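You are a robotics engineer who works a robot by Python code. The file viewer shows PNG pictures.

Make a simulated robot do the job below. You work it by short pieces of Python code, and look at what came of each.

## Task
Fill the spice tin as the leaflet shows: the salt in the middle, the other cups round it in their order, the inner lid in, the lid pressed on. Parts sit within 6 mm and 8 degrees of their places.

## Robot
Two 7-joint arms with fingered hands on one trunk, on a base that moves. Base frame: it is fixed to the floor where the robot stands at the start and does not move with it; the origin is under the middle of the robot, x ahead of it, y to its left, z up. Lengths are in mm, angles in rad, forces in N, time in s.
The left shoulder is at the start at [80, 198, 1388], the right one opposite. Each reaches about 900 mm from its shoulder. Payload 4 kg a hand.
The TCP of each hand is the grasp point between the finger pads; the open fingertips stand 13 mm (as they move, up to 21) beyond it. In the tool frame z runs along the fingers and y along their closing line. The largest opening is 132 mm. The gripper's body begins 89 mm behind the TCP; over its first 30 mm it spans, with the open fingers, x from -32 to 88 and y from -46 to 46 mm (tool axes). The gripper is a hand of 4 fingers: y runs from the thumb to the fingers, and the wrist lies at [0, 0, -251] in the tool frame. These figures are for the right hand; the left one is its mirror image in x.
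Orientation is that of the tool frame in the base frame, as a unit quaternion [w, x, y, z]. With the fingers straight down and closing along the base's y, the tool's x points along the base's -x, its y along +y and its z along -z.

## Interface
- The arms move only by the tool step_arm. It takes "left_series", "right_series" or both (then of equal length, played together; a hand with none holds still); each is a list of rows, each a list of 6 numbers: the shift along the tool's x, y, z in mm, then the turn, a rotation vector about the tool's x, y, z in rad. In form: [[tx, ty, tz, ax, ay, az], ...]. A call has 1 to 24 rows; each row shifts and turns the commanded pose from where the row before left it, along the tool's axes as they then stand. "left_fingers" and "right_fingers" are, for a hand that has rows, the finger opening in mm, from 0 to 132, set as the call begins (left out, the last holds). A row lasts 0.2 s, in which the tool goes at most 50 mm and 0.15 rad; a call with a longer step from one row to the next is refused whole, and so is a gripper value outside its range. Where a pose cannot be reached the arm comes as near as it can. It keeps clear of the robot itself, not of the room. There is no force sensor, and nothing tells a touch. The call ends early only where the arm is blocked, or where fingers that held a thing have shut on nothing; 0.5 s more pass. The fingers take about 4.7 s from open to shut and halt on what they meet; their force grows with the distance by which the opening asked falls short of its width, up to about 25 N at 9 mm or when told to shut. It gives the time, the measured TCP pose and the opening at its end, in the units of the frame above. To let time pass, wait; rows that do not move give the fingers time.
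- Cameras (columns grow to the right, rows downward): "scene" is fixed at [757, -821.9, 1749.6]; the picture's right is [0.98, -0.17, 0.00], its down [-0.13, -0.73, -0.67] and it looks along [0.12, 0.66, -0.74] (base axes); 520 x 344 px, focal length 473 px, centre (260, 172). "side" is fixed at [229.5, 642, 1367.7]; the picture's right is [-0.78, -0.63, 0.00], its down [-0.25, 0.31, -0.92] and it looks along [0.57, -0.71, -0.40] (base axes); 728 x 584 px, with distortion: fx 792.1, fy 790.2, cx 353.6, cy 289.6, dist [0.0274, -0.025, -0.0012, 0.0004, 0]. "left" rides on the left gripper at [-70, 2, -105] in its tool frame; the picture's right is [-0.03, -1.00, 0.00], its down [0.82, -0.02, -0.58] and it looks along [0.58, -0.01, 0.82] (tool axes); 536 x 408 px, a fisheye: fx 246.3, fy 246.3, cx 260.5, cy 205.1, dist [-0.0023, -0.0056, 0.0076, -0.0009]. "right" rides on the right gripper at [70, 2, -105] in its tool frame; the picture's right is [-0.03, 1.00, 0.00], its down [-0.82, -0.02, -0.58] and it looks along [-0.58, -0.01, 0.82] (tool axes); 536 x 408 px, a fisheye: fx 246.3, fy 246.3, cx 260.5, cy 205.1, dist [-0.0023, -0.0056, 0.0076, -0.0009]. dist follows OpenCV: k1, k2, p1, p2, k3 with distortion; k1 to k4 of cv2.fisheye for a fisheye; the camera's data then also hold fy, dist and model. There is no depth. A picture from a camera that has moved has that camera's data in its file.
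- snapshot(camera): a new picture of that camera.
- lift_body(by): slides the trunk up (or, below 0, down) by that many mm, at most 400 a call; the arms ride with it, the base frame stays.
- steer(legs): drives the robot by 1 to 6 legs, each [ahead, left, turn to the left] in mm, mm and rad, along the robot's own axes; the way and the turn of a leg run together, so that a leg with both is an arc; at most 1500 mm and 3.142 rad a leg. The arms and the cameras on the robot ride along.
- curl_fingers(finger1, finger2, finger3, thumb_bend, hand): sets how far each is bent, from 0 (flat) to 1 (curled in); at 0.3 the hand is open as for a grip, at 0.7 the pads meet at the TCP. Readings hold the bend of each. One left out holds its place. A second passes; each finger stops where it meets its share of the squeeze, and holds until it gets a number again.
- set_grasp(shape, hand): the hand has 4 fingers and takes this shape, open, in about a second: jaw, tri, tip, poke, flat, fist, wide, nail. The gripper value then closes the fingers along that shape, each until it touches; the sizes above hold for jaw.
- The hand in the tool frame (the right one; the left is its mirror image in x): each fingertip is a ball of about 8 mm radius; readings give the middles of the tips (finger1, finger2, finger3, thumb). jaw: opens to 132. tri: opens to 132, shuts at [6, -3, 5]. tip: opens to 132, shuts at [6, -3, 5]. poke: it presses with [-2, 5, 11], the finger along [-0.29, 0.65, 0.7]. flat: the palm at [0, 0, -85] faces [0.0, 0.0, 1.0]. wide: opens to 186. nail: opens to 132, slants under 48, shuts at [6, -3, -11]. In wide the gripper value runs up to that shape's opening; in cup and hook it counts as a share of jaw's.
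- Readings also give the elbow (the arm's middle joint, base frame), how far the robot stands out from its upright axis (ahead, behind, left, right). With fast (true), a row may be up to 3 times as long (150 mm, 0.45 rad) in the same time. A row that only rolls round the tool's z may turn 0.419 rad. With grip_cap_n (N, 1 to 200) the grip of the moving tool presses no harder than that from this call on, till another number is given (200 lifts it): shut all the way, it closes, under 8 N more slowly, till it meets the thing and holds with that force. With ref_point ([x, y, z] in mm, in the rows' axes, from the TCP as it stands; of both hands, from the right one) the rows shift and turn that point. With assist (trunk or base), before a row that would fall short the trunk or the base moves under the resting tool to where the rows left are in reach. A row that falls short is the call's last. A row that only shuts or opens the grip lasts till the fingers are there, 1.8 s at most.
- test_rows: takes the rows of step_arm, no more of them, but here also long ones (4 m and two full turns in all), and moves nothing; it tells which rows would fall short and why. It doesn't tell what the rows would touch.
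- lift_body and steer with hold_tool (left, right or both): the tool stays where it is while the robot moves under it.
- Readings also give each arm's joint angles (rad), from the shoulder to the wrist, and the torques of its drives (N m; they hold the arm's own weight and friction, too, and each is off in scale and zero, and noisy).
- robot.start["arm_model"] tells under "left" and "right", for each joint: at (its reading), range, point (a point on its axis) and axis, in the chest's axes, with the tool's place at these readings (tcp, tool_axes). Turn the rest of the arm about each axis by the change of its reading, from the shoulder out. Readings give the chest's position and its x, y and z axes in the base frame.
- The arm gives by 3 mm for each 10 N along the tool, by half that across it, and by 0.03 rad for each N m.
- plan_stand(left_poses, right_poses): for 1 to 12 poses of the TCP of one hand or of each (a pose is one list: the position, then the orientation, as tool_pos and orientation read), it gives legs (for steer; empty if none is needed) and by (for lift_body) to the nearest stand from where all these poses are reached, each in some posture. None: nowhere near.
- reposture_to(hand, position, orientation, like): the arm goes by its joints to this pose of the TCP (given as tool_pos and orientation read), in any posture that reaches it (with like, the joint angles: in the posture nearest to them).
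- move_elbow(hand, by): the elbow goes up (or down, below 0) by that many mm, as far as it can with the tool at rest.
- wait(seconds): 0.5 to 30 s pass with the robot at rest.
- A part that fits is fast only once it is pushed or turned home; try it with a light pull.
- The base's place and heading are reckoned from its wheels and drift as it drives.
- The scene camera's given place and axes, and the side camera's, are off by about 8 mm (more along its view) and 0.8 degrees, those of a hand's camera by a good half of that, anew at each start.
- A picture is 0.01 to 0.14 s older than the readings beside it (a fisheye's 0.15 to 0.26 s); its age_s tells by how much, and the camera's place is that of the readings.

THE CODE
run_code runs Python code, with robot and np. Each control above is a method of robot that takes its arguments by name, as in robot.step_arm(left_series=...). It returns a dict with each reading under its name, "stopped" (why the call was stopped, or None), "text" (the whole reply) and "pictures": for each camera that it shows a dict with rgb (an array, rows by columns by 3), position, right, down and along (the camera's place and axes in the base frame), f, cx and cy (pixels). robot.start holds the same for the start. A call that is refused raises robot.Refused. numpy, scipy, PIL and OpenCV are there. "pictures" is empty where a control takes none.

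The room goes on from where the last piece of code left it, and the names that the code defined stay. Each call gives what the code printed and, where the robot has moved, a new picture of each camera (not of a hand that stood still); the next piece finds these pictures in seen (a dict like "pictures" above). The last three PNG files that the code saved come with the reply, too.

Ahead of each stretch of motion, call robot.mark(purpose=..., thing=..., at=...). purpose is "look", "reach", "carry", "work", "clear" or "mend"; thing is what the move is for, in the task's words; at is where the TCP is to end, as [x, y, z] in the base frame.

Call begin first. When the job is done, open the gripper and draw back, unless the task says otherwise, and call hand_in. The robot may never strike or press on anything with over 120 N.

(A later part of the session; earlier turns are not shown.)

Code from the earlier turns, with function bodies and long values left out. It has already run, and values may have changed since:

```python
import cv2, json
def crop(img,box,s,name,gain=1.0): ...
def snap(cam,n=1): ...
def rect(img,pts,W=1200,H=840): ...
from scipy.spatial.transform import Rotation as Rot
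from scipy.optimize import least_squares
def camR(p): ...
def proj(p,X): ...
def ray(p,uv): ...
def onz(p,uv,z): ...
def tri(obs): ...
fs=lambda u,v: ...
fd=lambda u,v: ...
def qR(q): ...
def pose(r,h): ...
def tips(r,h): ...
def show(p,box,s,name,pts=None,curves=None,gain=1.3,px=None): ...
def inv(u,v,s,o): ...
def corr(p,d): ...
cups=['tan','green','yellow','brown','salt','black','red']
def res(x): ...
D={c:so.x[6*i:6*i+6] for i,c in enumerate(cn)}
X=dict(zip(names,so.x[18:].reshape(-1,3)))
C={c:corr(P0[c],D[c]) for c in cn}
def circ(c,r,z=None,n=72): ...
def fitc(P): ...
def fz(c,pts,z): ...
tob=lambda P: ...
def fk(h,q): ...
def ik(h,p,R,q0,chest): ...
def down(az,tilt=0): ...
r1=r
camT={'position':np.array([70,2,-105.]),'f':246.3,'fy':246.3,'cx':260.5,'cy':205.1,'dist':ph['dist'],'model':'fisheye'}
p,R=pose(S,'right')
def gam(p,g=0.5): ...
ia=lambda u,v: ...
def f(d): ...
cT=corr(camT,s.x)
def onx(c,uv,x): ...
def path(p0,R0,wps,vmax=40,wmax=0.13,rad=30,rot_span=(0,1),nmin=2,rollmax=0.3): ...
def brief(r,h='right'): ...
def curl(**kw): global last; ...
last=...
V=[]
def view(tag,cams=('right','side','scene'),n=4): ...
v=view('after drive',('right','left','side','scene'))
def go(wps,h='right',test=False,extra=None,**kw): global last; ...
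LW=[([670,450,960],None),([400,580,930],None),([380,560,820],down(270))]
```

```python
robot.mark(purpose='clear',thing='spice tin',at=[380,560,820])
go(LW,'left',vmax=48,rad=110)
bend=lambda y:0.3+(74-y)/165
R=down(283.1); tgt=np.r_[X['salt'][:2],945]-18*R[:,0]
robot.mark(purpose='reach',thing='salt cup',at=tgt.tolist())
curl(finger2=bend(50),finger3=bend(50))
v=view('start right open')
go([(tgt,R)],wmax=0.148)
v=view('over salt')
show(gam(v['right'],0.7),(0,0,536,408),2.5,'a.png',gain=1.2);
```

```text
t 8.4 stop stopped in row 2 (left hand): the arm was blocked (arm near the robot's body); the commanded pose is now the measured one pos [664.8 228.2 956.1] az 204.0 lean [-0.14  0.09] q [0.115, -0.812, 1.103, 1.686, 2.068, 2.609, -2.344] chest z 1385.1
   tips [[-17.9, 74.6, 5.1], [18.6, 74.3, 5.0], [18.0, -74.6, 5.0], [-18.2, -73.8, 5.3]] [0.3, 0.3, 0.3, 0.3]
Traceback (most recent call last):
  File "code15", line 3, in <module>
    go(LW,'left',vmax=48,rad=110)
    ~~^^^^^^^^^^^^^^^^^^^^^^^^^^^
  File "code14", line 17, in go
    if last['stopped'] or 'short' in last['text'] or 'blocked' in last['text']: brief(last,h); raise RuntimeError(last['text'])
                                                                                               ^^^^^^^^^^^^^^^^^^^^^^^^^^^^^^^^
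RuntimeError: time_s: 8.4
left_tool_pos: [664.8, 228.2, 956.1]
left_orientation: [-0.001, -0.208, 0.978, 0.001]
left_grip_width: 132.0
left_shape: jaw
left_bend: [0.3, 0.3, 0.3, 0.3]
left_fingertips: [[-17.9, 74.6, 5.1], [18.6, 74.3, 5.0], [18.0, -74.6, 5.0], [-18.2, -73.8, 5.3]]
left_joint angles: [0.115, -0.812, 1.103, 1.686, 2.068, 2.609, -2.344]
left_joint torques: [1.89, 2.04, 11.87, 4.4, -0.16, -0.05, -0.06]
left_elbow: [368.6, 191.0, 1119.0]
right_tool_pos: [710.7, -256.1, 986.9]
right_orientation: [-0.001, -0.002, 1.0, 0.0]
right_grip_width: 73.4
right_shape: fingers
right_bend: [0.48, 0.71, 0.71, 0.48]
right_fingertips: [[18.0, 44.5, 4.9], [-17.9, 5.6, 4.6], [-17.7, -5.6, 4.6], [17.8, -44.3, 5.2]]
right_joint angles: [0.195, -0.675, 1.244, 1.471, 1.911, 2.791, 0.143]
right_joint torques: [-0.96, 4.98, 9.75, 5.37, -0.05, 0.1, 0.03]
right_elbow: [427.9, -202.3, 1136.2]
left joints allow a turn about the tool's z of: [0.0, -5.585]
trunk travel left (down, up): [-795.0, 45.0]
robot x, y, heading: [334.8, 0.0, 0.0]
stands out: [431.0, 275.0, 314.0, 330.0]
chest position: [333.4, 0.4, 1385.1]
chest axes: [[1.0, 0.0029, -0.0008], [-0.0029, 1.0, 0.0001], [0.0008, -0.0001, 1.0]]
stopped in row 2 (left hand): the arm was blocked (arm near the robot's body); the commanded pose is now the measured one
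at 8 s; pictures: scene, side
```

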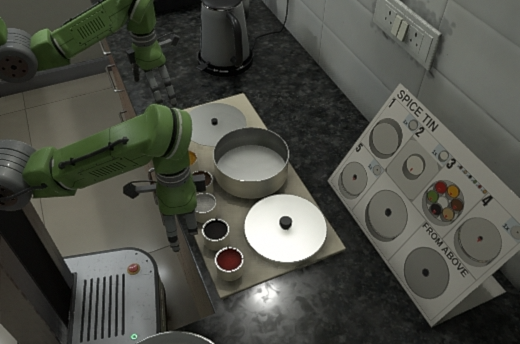

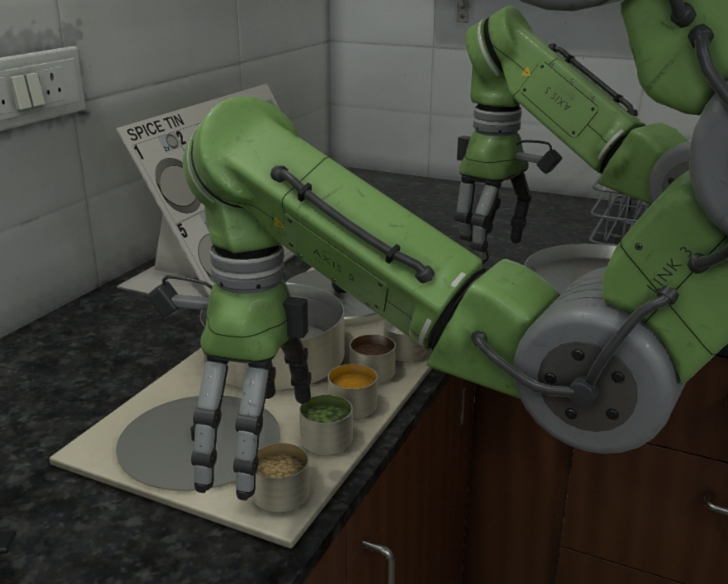

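```python
print(fitc(onz(C['scene'],[(198,58),(225,74),(252,58),(208,70),(243,70)],845)))
sh=np.array([411,198]); arc=lambda a,r_,z:np.r_[sh+r_*np.array([np.cos(np.radians(a)),np.sin(np.radians(a))]),z]
LW=[(arc(6,345,970),None),(arc(35,350,965),None),(arc(65,390,950),None),(arc(92,420,925),None),(arc(94,410,820),down(270))]
print([w[0] for w in LW])
go(LW,'left',test=True,vmax=48,rad=70)
```

```text
[895.4  493.28  88.49   1.77]
[array([754.11, 234.06, 970.  ]), array([697.7 , 398.75, 965.  ]), array([575.82, 551.46, 950.  ]), array([396.34, 617.74, 925.  ]), array([382.4, 607. , 820. ])]
19 every row is in reach
left fingertips at the last pose, as now bent (base frame): [[310.0, 624.0, 813.0], [310.0, 588.0, 813.0], [458.0, 588.0, 814.0], [458.0, 624.0, 814.0]]
at 8 s; pictures: scene, side
```

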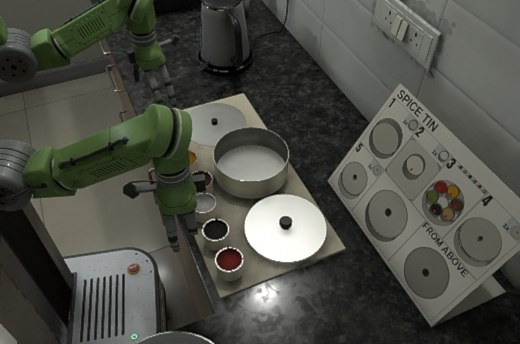

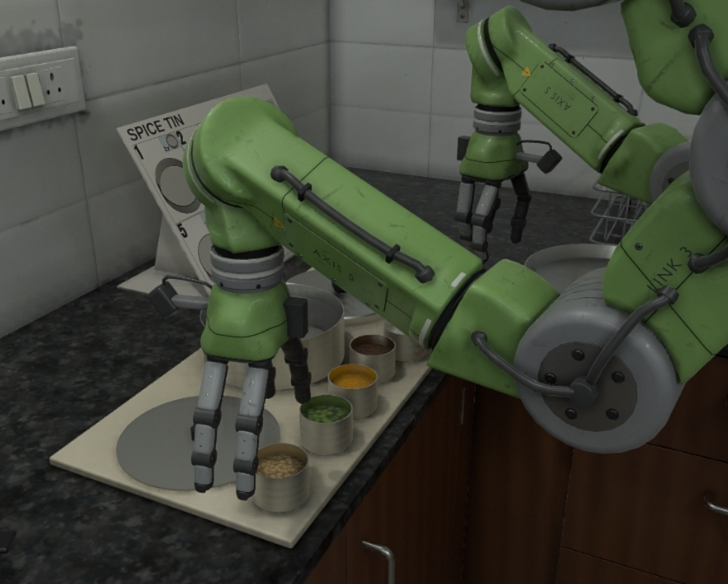

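```python
LW=[(arc(6,345,970),None),(arc(35,350,965),None),(arc(65,390,950),None),(arc(96,420,925),None),(arc(98,410,820),down(270))]
robot.mark(purpose='mend',thing='spice tin',at=LW[-1][0].tolist())
go(LW,'left',vmax=48,rad=70);
```

```text
t 13.7 stop None pos [356.8 603.3 819.3] az 270.1 lean [0.32 0.32] q [1.709, -0.119, 0.7, 1.026, 2.508, 1.958, -2.351] chest z 1382.9
   tips [[-17.9, 74.6, 5.1], [18.6, 74.3, 5.0], [18.0, -74.6, 5.0], [-18.2, -73.8, 5.3]] [0.3, 0.3, 0.3, 0.3]
   rows 20 err [ 2.86 -0.71 -0.7 ]
at 14 s; pictures: scene, left, side
```

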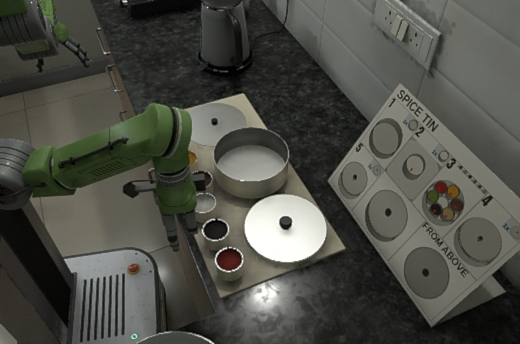

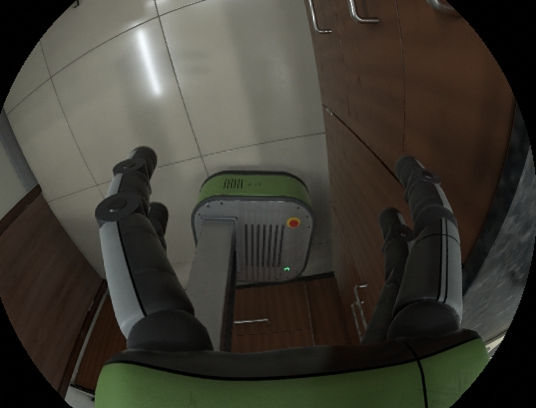

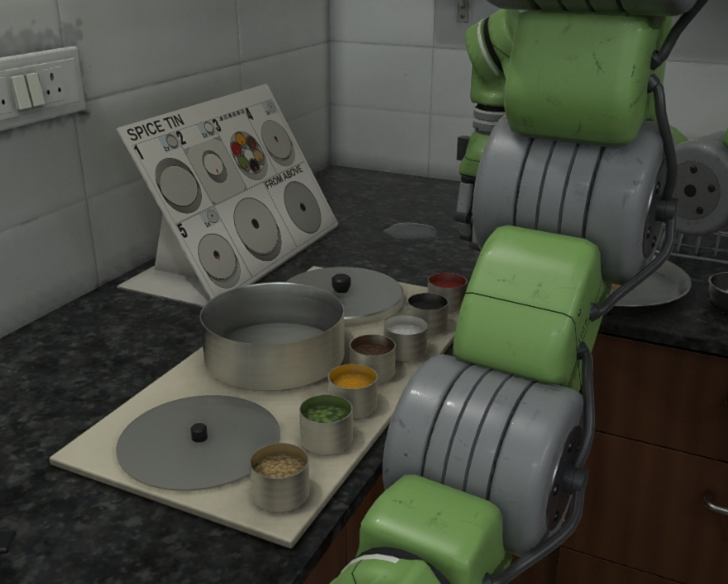

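```python
bend=lambda y:0.3+(74-y)/165
R=down(283.1); tgt=np.r_[X['salt'][:2],945]-18*R[:,0]
robot.mark(purpose='reach',thing='salt cup',at=tgt.tolist())
curl(finger2=bend(50),finger3=bend(50))
v=view('start right open')
go([(tgt,R)],wmax=0.148)
v=view('over salt')
show(gam(V[-2]['right'],0.7),(0,0,536,408),2.5,'a.png',gain=1.2);
show(gam(v['right'],0.7),(0,0,536,408),2.5,'b.png',gain=1.2);
```

```text
t 15.5 stop None pos [ 710.2 -256.8  987.9] az 180.2 lean [-0.11 -0.  ] q [0.199, -0.695, 1.285, 1.449, 1.923, 2.779, 0.152] chest z 1382.9
   tips [[18.0, 44.5, 4.9], [-17.9, 49.8, 4.9], [-17.1, -50.9, 5.1], [17.8, -44.3, 5.2]] [0.48, 0.44, 0.44, 0.48]
t 19.0 stop None pos [ 756.1 -117.1  943.6] az 283.1 lean [-0.12 -0.34] q [-0.23, -0.571, 1.318, 1.103, 2.26, 2.354, -0.876] chest z 1387.1
   tips [[18.0, 44.5, 4.9], [-19.0, 50.9, 4.5], [-17.7, -50.7, 5.7], [17.8, -44.3, 5.2]] [0.48, 0.44, 0.44, 0.48]
   rows 16 err [ 2.49 -0.4  -1.4 ]
at 19 s; pictures: scene, right, side, a.png, b.png
```

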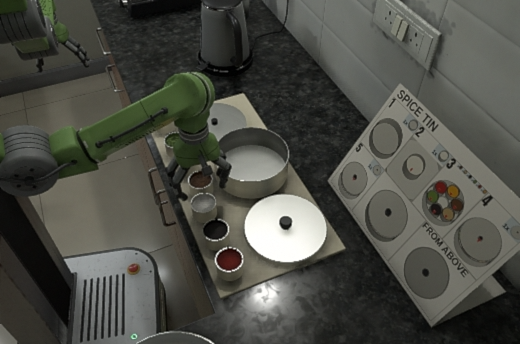

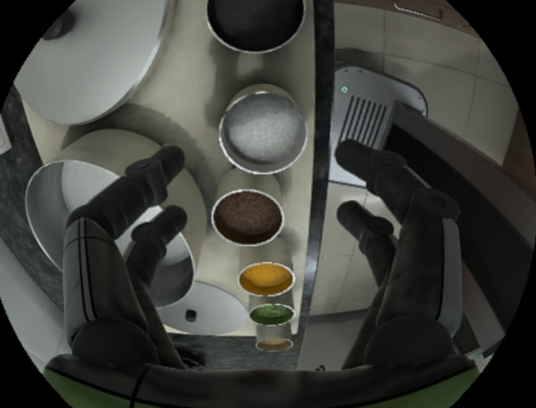

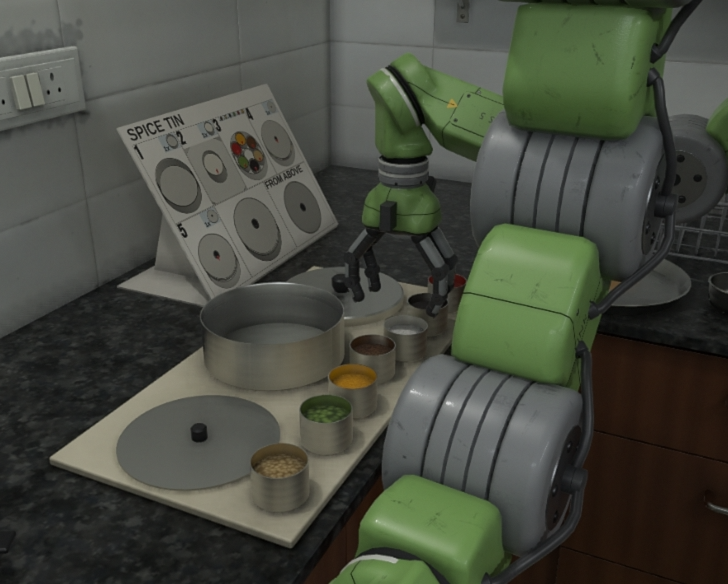

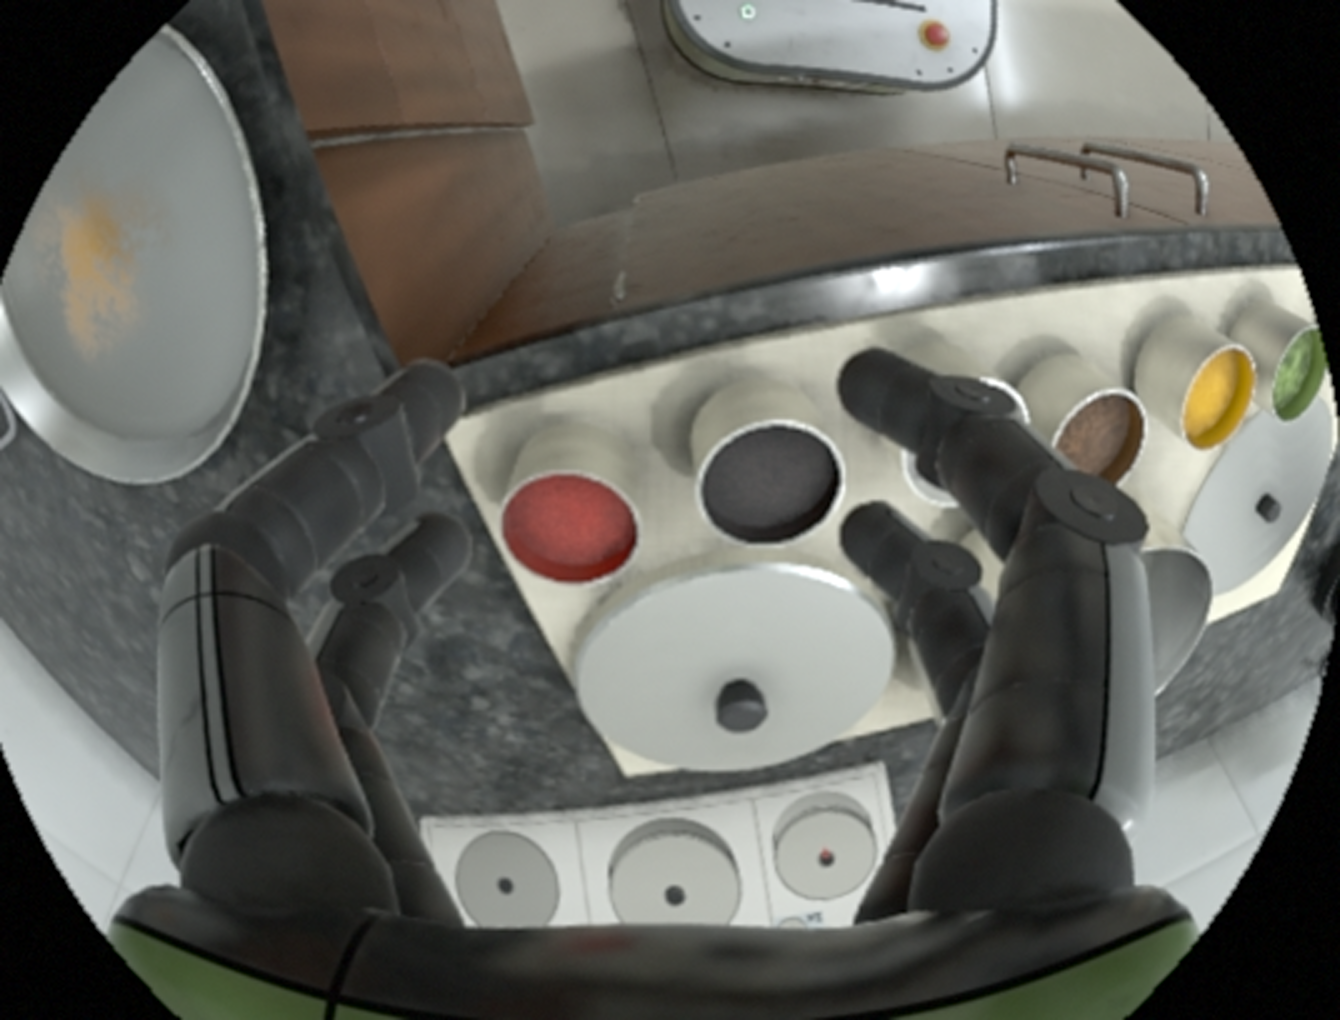

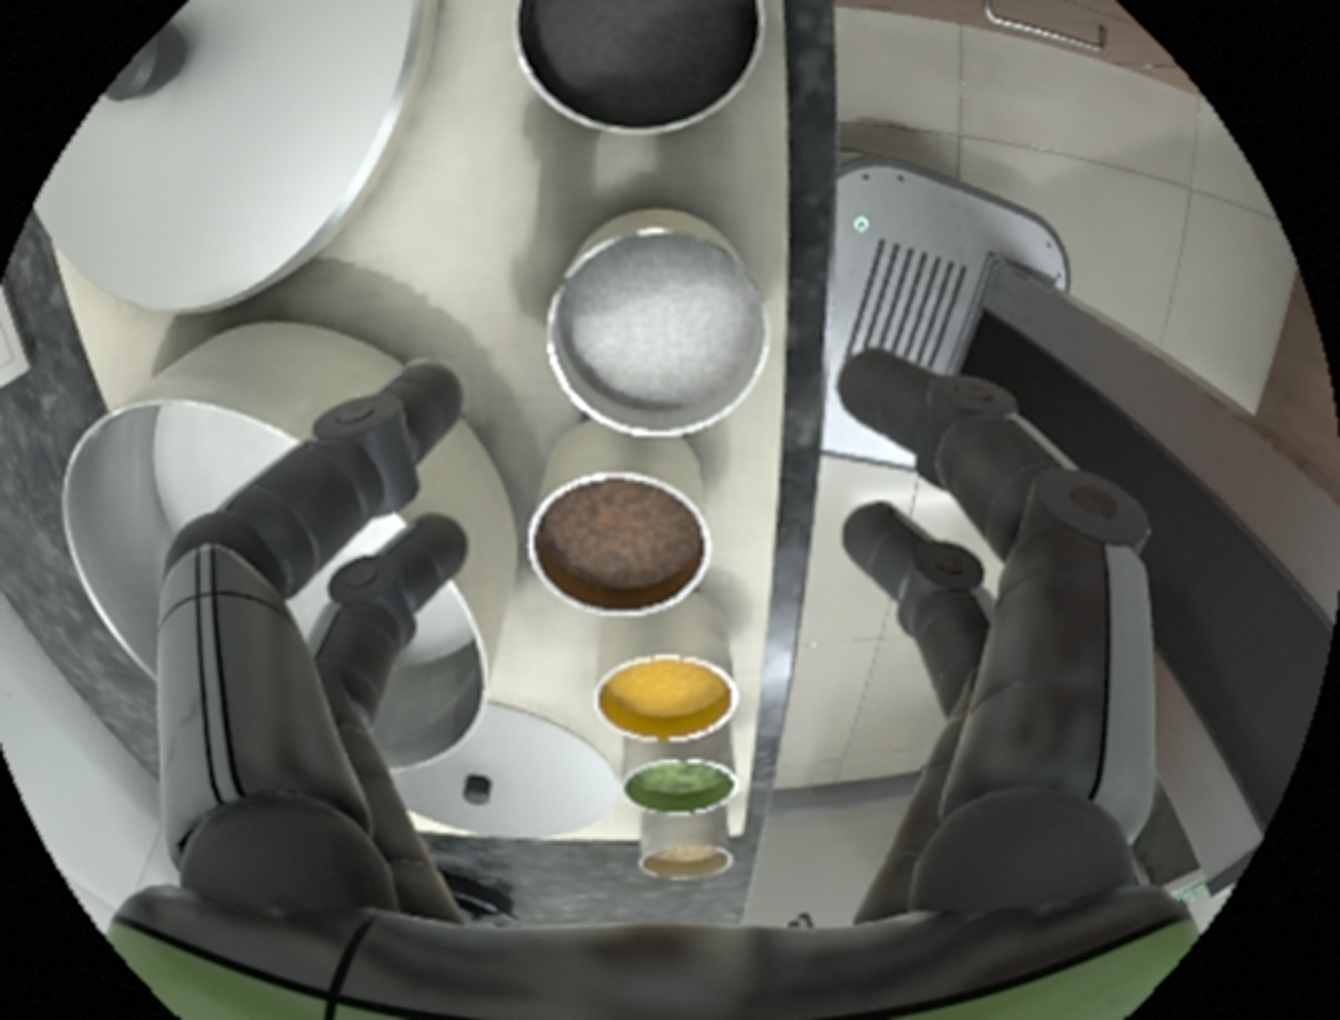

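```python
from scipy.ndimage import map_coordinates, gaussian_filter1d
rr=robot.snapshot(camera='right'); print(rr.keys()); print(rr['text'][:600])
for v in V:
    p,R=pose(v['r'],'right'); print(v['tag'],(v['right']['position']-p)@R, np.degrees(Rot.from_matrix(camR(v['right'])@R@camR(camT).T).as_rotvec()))
def edges(cam,c,r,z,w=4,mode='ridge',n=60,amin=None,mask=None,ang=None):
    a=np.linspace(0,2*np.pi,n,endpoint=False) if ang is None else np.radians(np.linspace(ang[0],ang[1],n))
    f=lambda a,r:proj(cam,np.c_[c[0]+r*np.cos(a),c[1]+r*np.sin(a),np.full(len(a),z)])
    uv=f(a,r); t=f(a+0.01,r)-f(a-0.01,r); nn=np.c_[t[:,1],-t[:,0]]; nn/=np.linalg.norm(nn,axis=1)[:,None]
    nn*=np.sign(((f(a,r+1)-uv)*nn).sum(1))[:,None]
    img=np.asarray(cam['rgb'],np.float32); g=img.mean(2); H,W=g.shape; s=np.arange(-w-3,w+3.01,0.1); out=[]
    for q,m in zip(uv,nn):
        if not(3<q[0]<W-4 and 3<q[1]<H-4): continue
        if mask is not None and mask[int(q[1]),int(q[0])]: continue
        pr=map_coordinates(g,[q[1]+s*m[1],q[0]+s*m[0]],order=1,mode='nearest')
        sm=gaussian_filter1d(pr,7); d1=np.gradient(sm)*10
        e={'ridge':-np.gradient(d1)*10,'up':d1,'dn':-d1,'abs':abs(d1)}[mode][30:-30]; i=e.argmax()
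        if 0<i<len(e)-1 and e[i]>(amin or 5): out.append(q+s[30+i]*m)
    return np.array(out).reshape(-1,2)
def cres(cam,uv,c,r,z):
    "signed pixel distance of image points from a level circle"
    f=lambda uv:np.linalg.norm(onz(cam,uv,z)[:,:2]-c[:2],axis=1)-r
    e=f(uv); g=np.hypot(f(uv+[0.3,0])-e,f(uv+[0,0.3])-e)/0.3; return e/g
def finger_mask(r,grow=5):
    m=np.zeros((408,536),np.uint8)
    for t in np.array(r['right_fingertips']):
        sg=np.sign(t[1]); y=abs(t[1]); x=18*np.sign(t[0])
        dip=[x,sg*np.interp(y,[5.6,44.4,74],[21.7,52,67]),np.interp(y,[5.6,44.4,74],[-12.4,-18,-20])]
        pip=[x,sg*np.interp(y,[5.6,30,44.4,74],[35.8,50,55,55.5]),np.interp(y,[5.6,44.4,74],[-42.6,-51,-51.6])]
        ch=np.array([t,dip,pip,[x,sg*28,-89]])
        for k in range(3):
            for u in np.linspace(0,1,10):
                P=ch[k]*(1-u)+ch[k+1]*u; q=proj(cT,P)[0]; rad=246*np.arcsin(min(1,(8.3+1.5*(k+u))/np.linalg.norm(P-cT['position'])))+grow
                cv2.circle(m,(int(q[0]),int(q[1])),int(rad),1,-1)
    m[362:]=1; yy,xx=np.mgrid[:408,:536]; m[np.hypot(xx-260.5,yy-205)>268]=1
    return m
def findc(cam,c,r,z,w=6,mode='ridge',mask=None,n=60,amin=None,free_r=False,ang=None):
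    c=np.array(c[:2],float)
    for ww in (w,max(2,w/2),1.5):
        uv=edges(cam,c,r,z,ww,mode,n,amin,mask,ang)
        if len(uv)<6: return None
        s=least_squares(lambda x:cres(cam,uv,x,x[2] if free_r else r,z),np.r_[c,r],loss='cauchy',f_scale=0.4); c=s.x[:2]
        if free_r: r=s.x[2]
    ok=abs(s.fun)<1.0
    return {'c':c,'r':r,'uv':uv[ok],'rms':float(np.sqrt(np.mean(s.fun[ok]**2)))}
DH=np.array([-0.75,3.06,4.99,*np.radians([0.23,0.01,-0.31])])
for j,nm in ((1,'a.png'),(2,'b.png')):
    v=V[j]; cam=corr(v['right'],DH); m=finger_mask(v['r']); px=[]
    for k in cups:
        o=findc(cam,X[k],28.3,894,w=7,mask=m,free_r=True)
        if o: print(j,k,o['c']-X[k][:2],round(o['r'],2),len(o['uv']),round(o['rms'],2)); px+=list(o['uv'])
    show(cam,(0,0,536,408),2.5,nm,curves=[circ(X[k],28.3,n=24) for k in cups]+[circ([891.5,-21],92.5,916)],px=px)
```

```text
dict_keys(['stopped', 'text', 'taken', 'pictures'])
taken
after drive [  68.21    2.67 -105.53] [ 0.33  0.13 -0.13]
start right open [  68.7     1.57 -104.76] [ 0.26  0.23 -0.12]
over salt [  68.23    2.94 -105.73] [ 0.27 -0.04 -0.01]
1 green [-1.98  3.4 ] 29.06 34 0.24
1 yellow [-1.09  2.14] 28.77 60 0.19
1 brown [-0.51  1.85] 28.88 35 0.12
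1 black [-0.45  1.21] 28.72 56 0.15
1 red [ 0.31 -0.18] 28.97 58 0.31
2 tan [-12.68   2.07] 28.07 54 0.26
2 green [-9.73  4.36] 28.4 60 0.2
2 yellow [-7.26  5.05] 28.3 59 0.18
2 brown [-4.82  6.81] 28.35 60 0.14
2 salt [-2.41  6.81] 28.46 51 0.22
2 black [-0.36  7.96] 28.44 33 0.08
at 19 s; pictures: a.png, b.png
```

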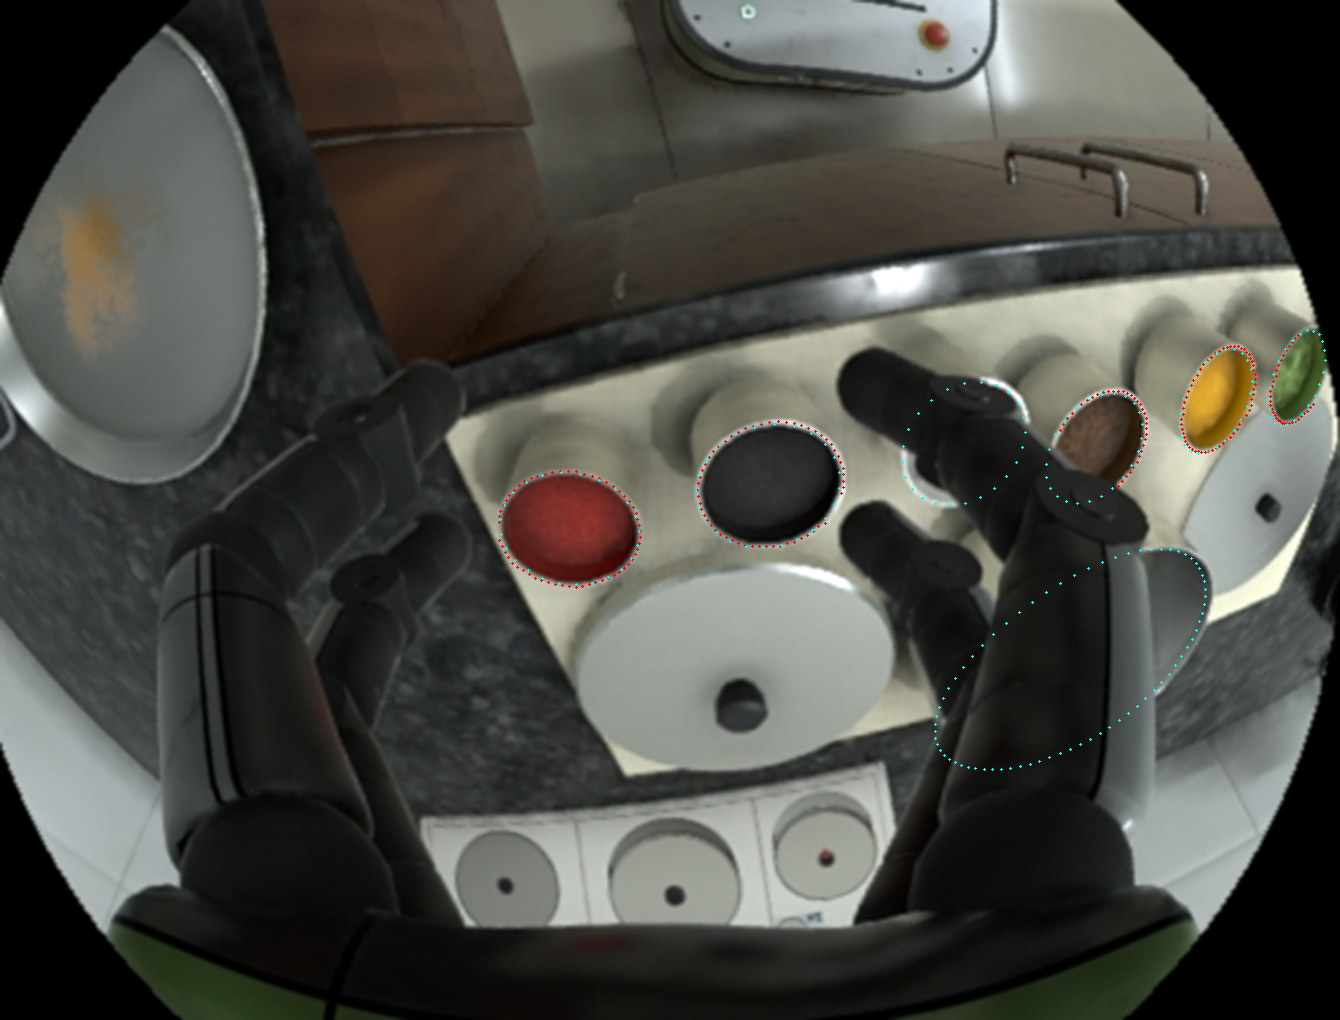

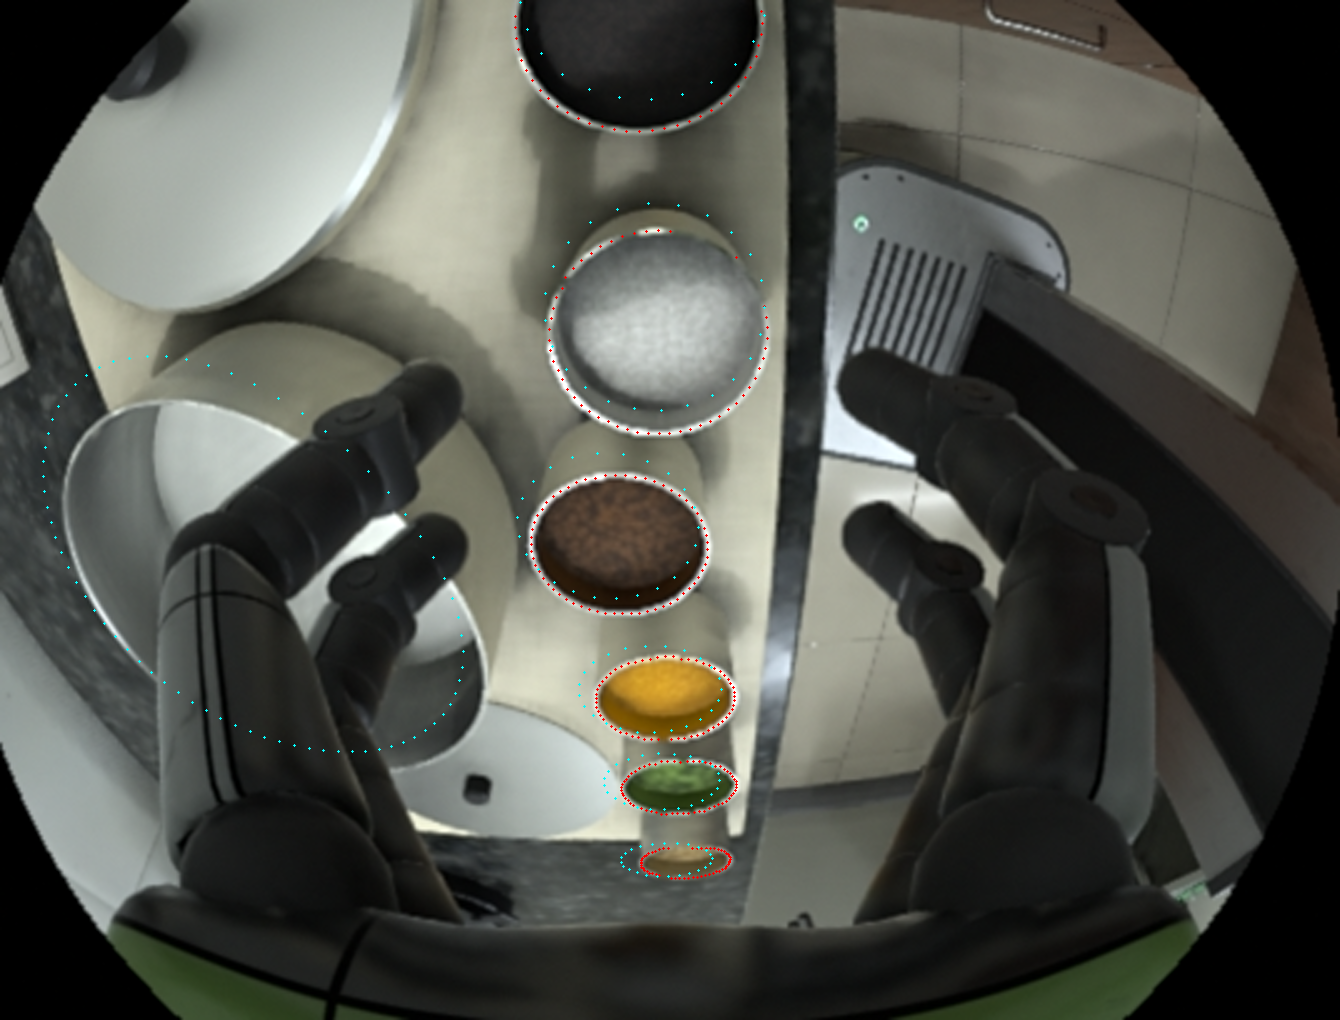

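```python
v=V[2]; tp=tips(v['r'],'right')
a=show(gam(corr(v['side'],D['side']),0.6),(325,200,475,360),6,'a.png',tp,curves=[circ(X[k],28.3,n=24) for k in cups])
b=show(gam(corr(v['scene'],D['scene']),0.6),(155,130,245,230),10,'b.png',tp,curves=[circ(X[k],28.3,n=24) for k in cups])
v=V[0]; tp=np.r_[tips(v['r'],'right'),tips(v['r'],'left')]
b=show(gam(corr(v['side'],D['side']),0.6),(170,190,550,520),3.5,'c.png',tp)
for v in V:
    r=v['r']; P,Q,_=fk('right',r['right_joint angles']); A=np.array(r['chest axes']).T; p,R=pose(r,'right')
    print(A@P+r['chest position']-p,np.degrees(Rot.from_matrix(A@Q@R.T).as_rotvec()),r['chest position'],r['chest axes'])
```

```text
[-1.37  1.46 -0.11] [ 0.01 -0.09 -0.06] [334.4, -0.3, 1387.2] [[1.0, 0.0029, -0.0021], [-0.0029, 1.0, 0.0001], [0.0021, -0.0001, 1.0]]
[0.04 0.78 1.4 ] [-0.03 -0.19 -0.02] [332.2, 0.5, 1382.9] [[1.0, 0.0029, -0.0005], [-0.0029, 1.0, -0.0009], [0.0004, 0.0009, 1.0]]
[-1.36  0.83  2.12] [ 0.   -0.02  0.11] [332.6, 0.9, 1387.1] [[1.0, 0.0029, -0.0006], [-0.0029, 1.0, -0.0011], [0.0006, 0.0011, 1.0]]
at 19 s; pictures: a.png, b.png, c.png
```

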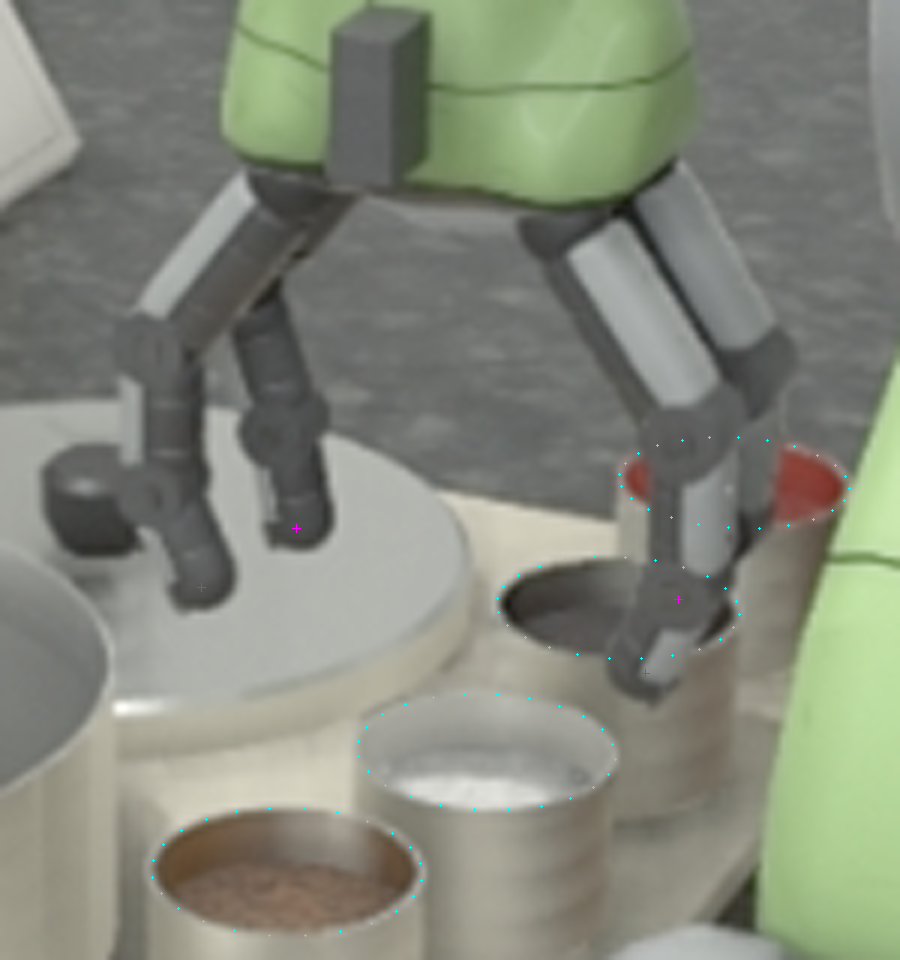

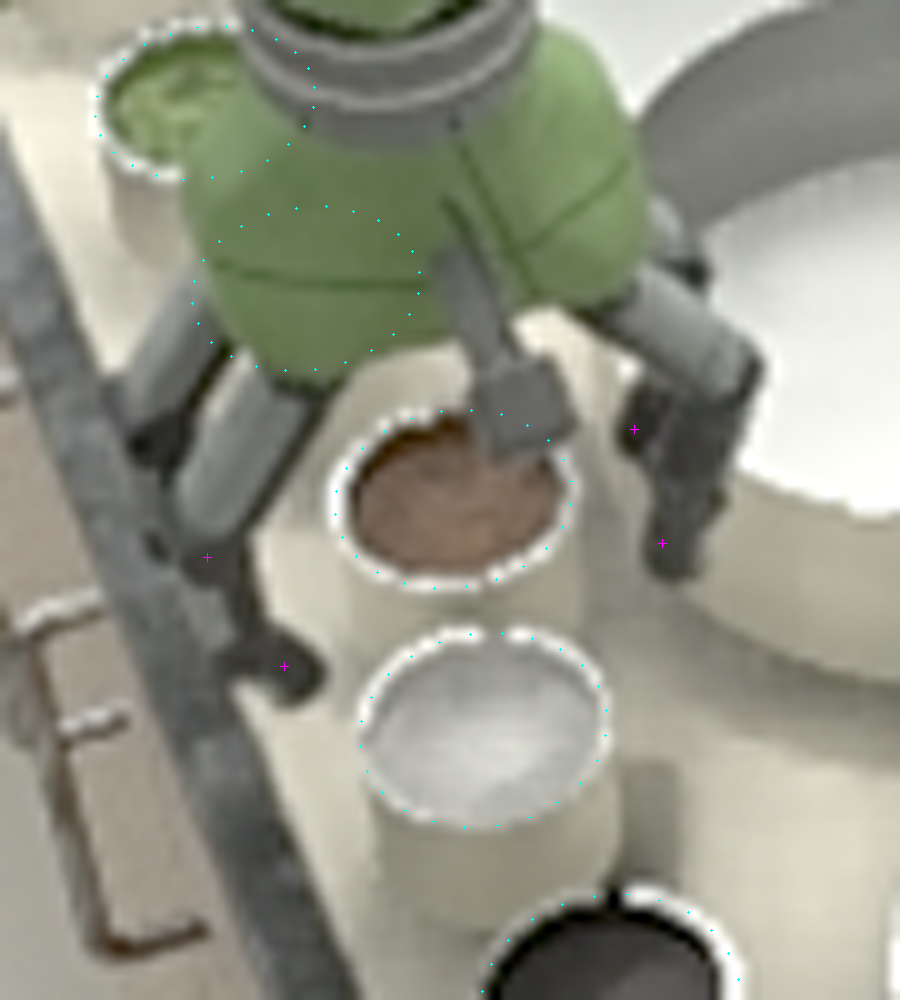

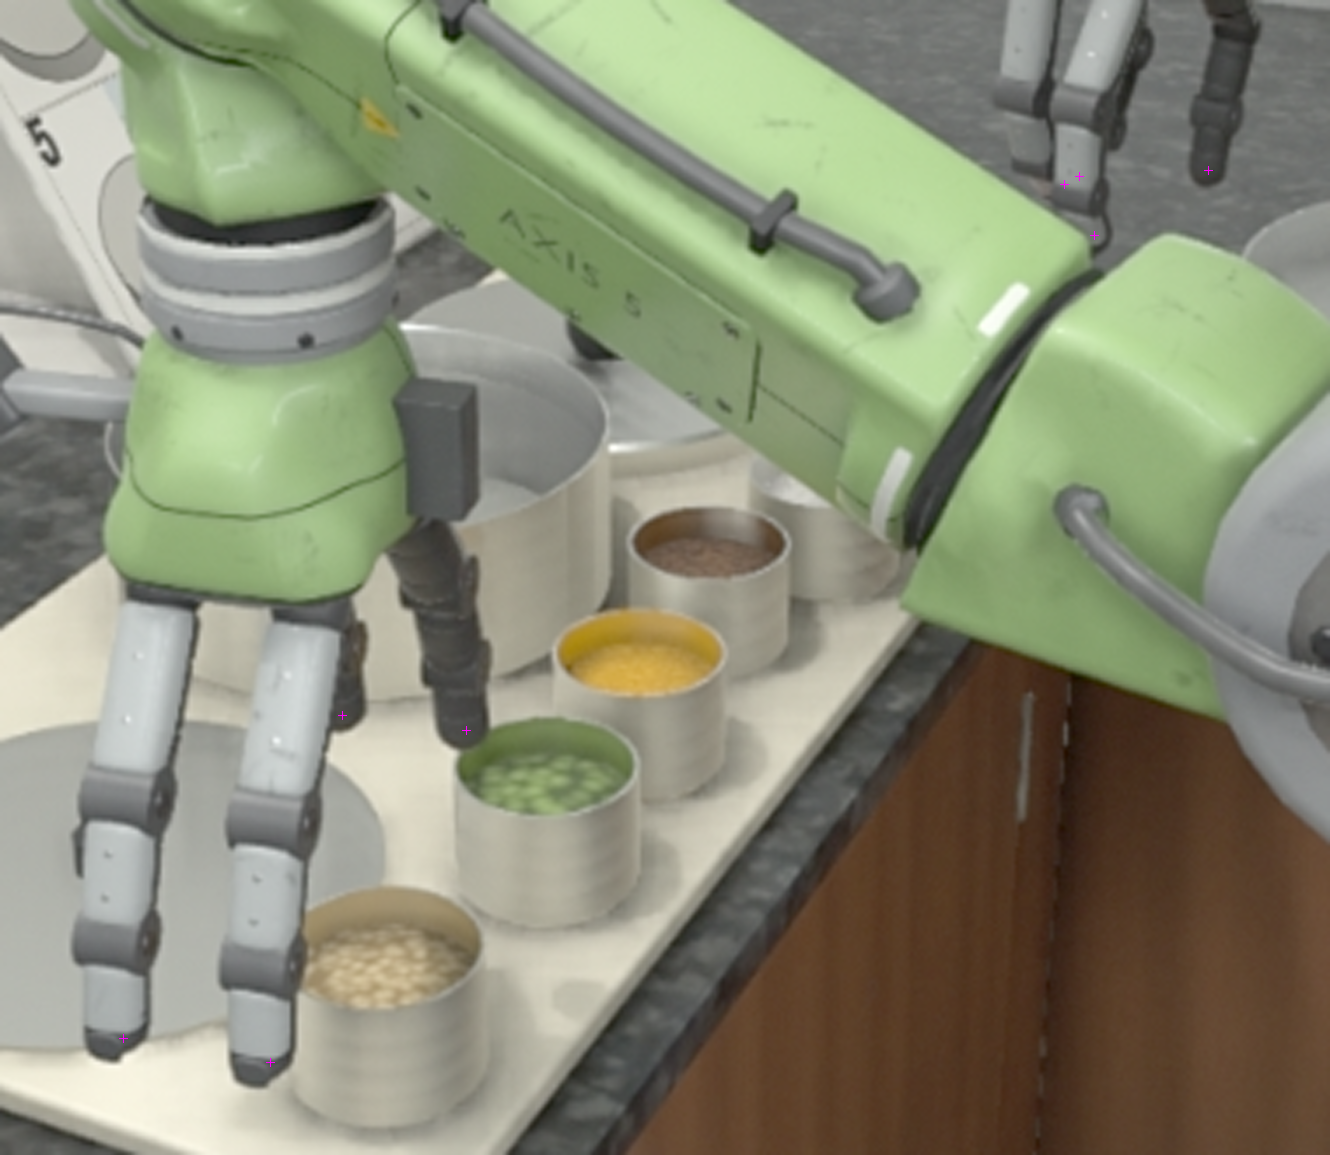

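```python
OB=[]  # (view index or None, camera, object, uv)
tin0=np.array([891.5,-21.])
for j in (0,1,2):
    v=V[j]; cam=corr(v['right'],DH); m=finger_mask(v['r'])
    for k in cups:
        o=findc(cam,X[k],28.3,894,w=7,mask=m,free_r=True)
        if o and len(o['uv'])>25: OB.append((j,'right',k,o['uv']))
cam=corr(V[2]['right'],DH); o=findc(cam,tin0+[-6,3],92.5,915,w=8,mask=finger_mask(V[2]['r']),free_r=True,n=180); print(o['c'],o['r'],len(o['uv']),o['rms']); OB.append((2,'right','tin',o['uv']))
show(cam,(0,100,270,340),5,'a.png',px=o['uv'],curves=[circ(o['c'],o['r'],915)])
for c,nm,box,s_ in (('scene','b.png',(135,85,355,305),6),('side','c.png',(190,250,480,520),4.5)):
    px=[]
    for k in cups+['tin']:
        o=findc(C[c],tin0 if k=='tin' else X[k],92.5 if k=='tin' else 28.3,916.3 if k=='tin' else 894,w=2.5,free_r=True,n=100 if k=='tin' else 40,amin=6)
        print(c,k,o['c'],round(o['r'],2),len(o['uv']),round(o['rms'],2)); OB.append((None,c,k,o['uv'])); px+=list(o['uv'])
    show(C[c],box,s_,nm,px=px)
```

```text
[884.78  -5.45] 93.6402238837533 106 0.3466348161817506
scene tan [684.54 186.27] 28.43 38 0.26
scene green [708.98  86.45] 28.77 39 0.22
scene yellow [729.64  14.97] 28.69 37 0.22
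scene brown [758.12 -61.68] 28.6 40 0.21
scene salt [ 757.77 -133.42] 28.29 40 0.21
scene black [ 776.16 -213.71] 28.28 40 0.14
scene red [ 794.59 -293.56] 28.3 40 0.15
scene tin [889.49 -16.83] 92.6 100 0.25
side tan [685.89 183.06] 28.7 30 0.39
side green [710.28  85.06] 29.03 38 0.23
side yellow [729.97  13.  ] 28.18 32 0.36
side brown [759.09 -63.2 ] 28.83 40 0.3
side salt [ 757.74 -134.92] 26.29 33 0.3
side black [ 777.1  -214.16] 29.23 39 0.34
side red [ 794.71 -292.84] 28.67 31 0.3
side tin [890.92 -21.5 ] 92.26 62 0.36
at 19 s; pictures: a.png, b.png, c.png
```

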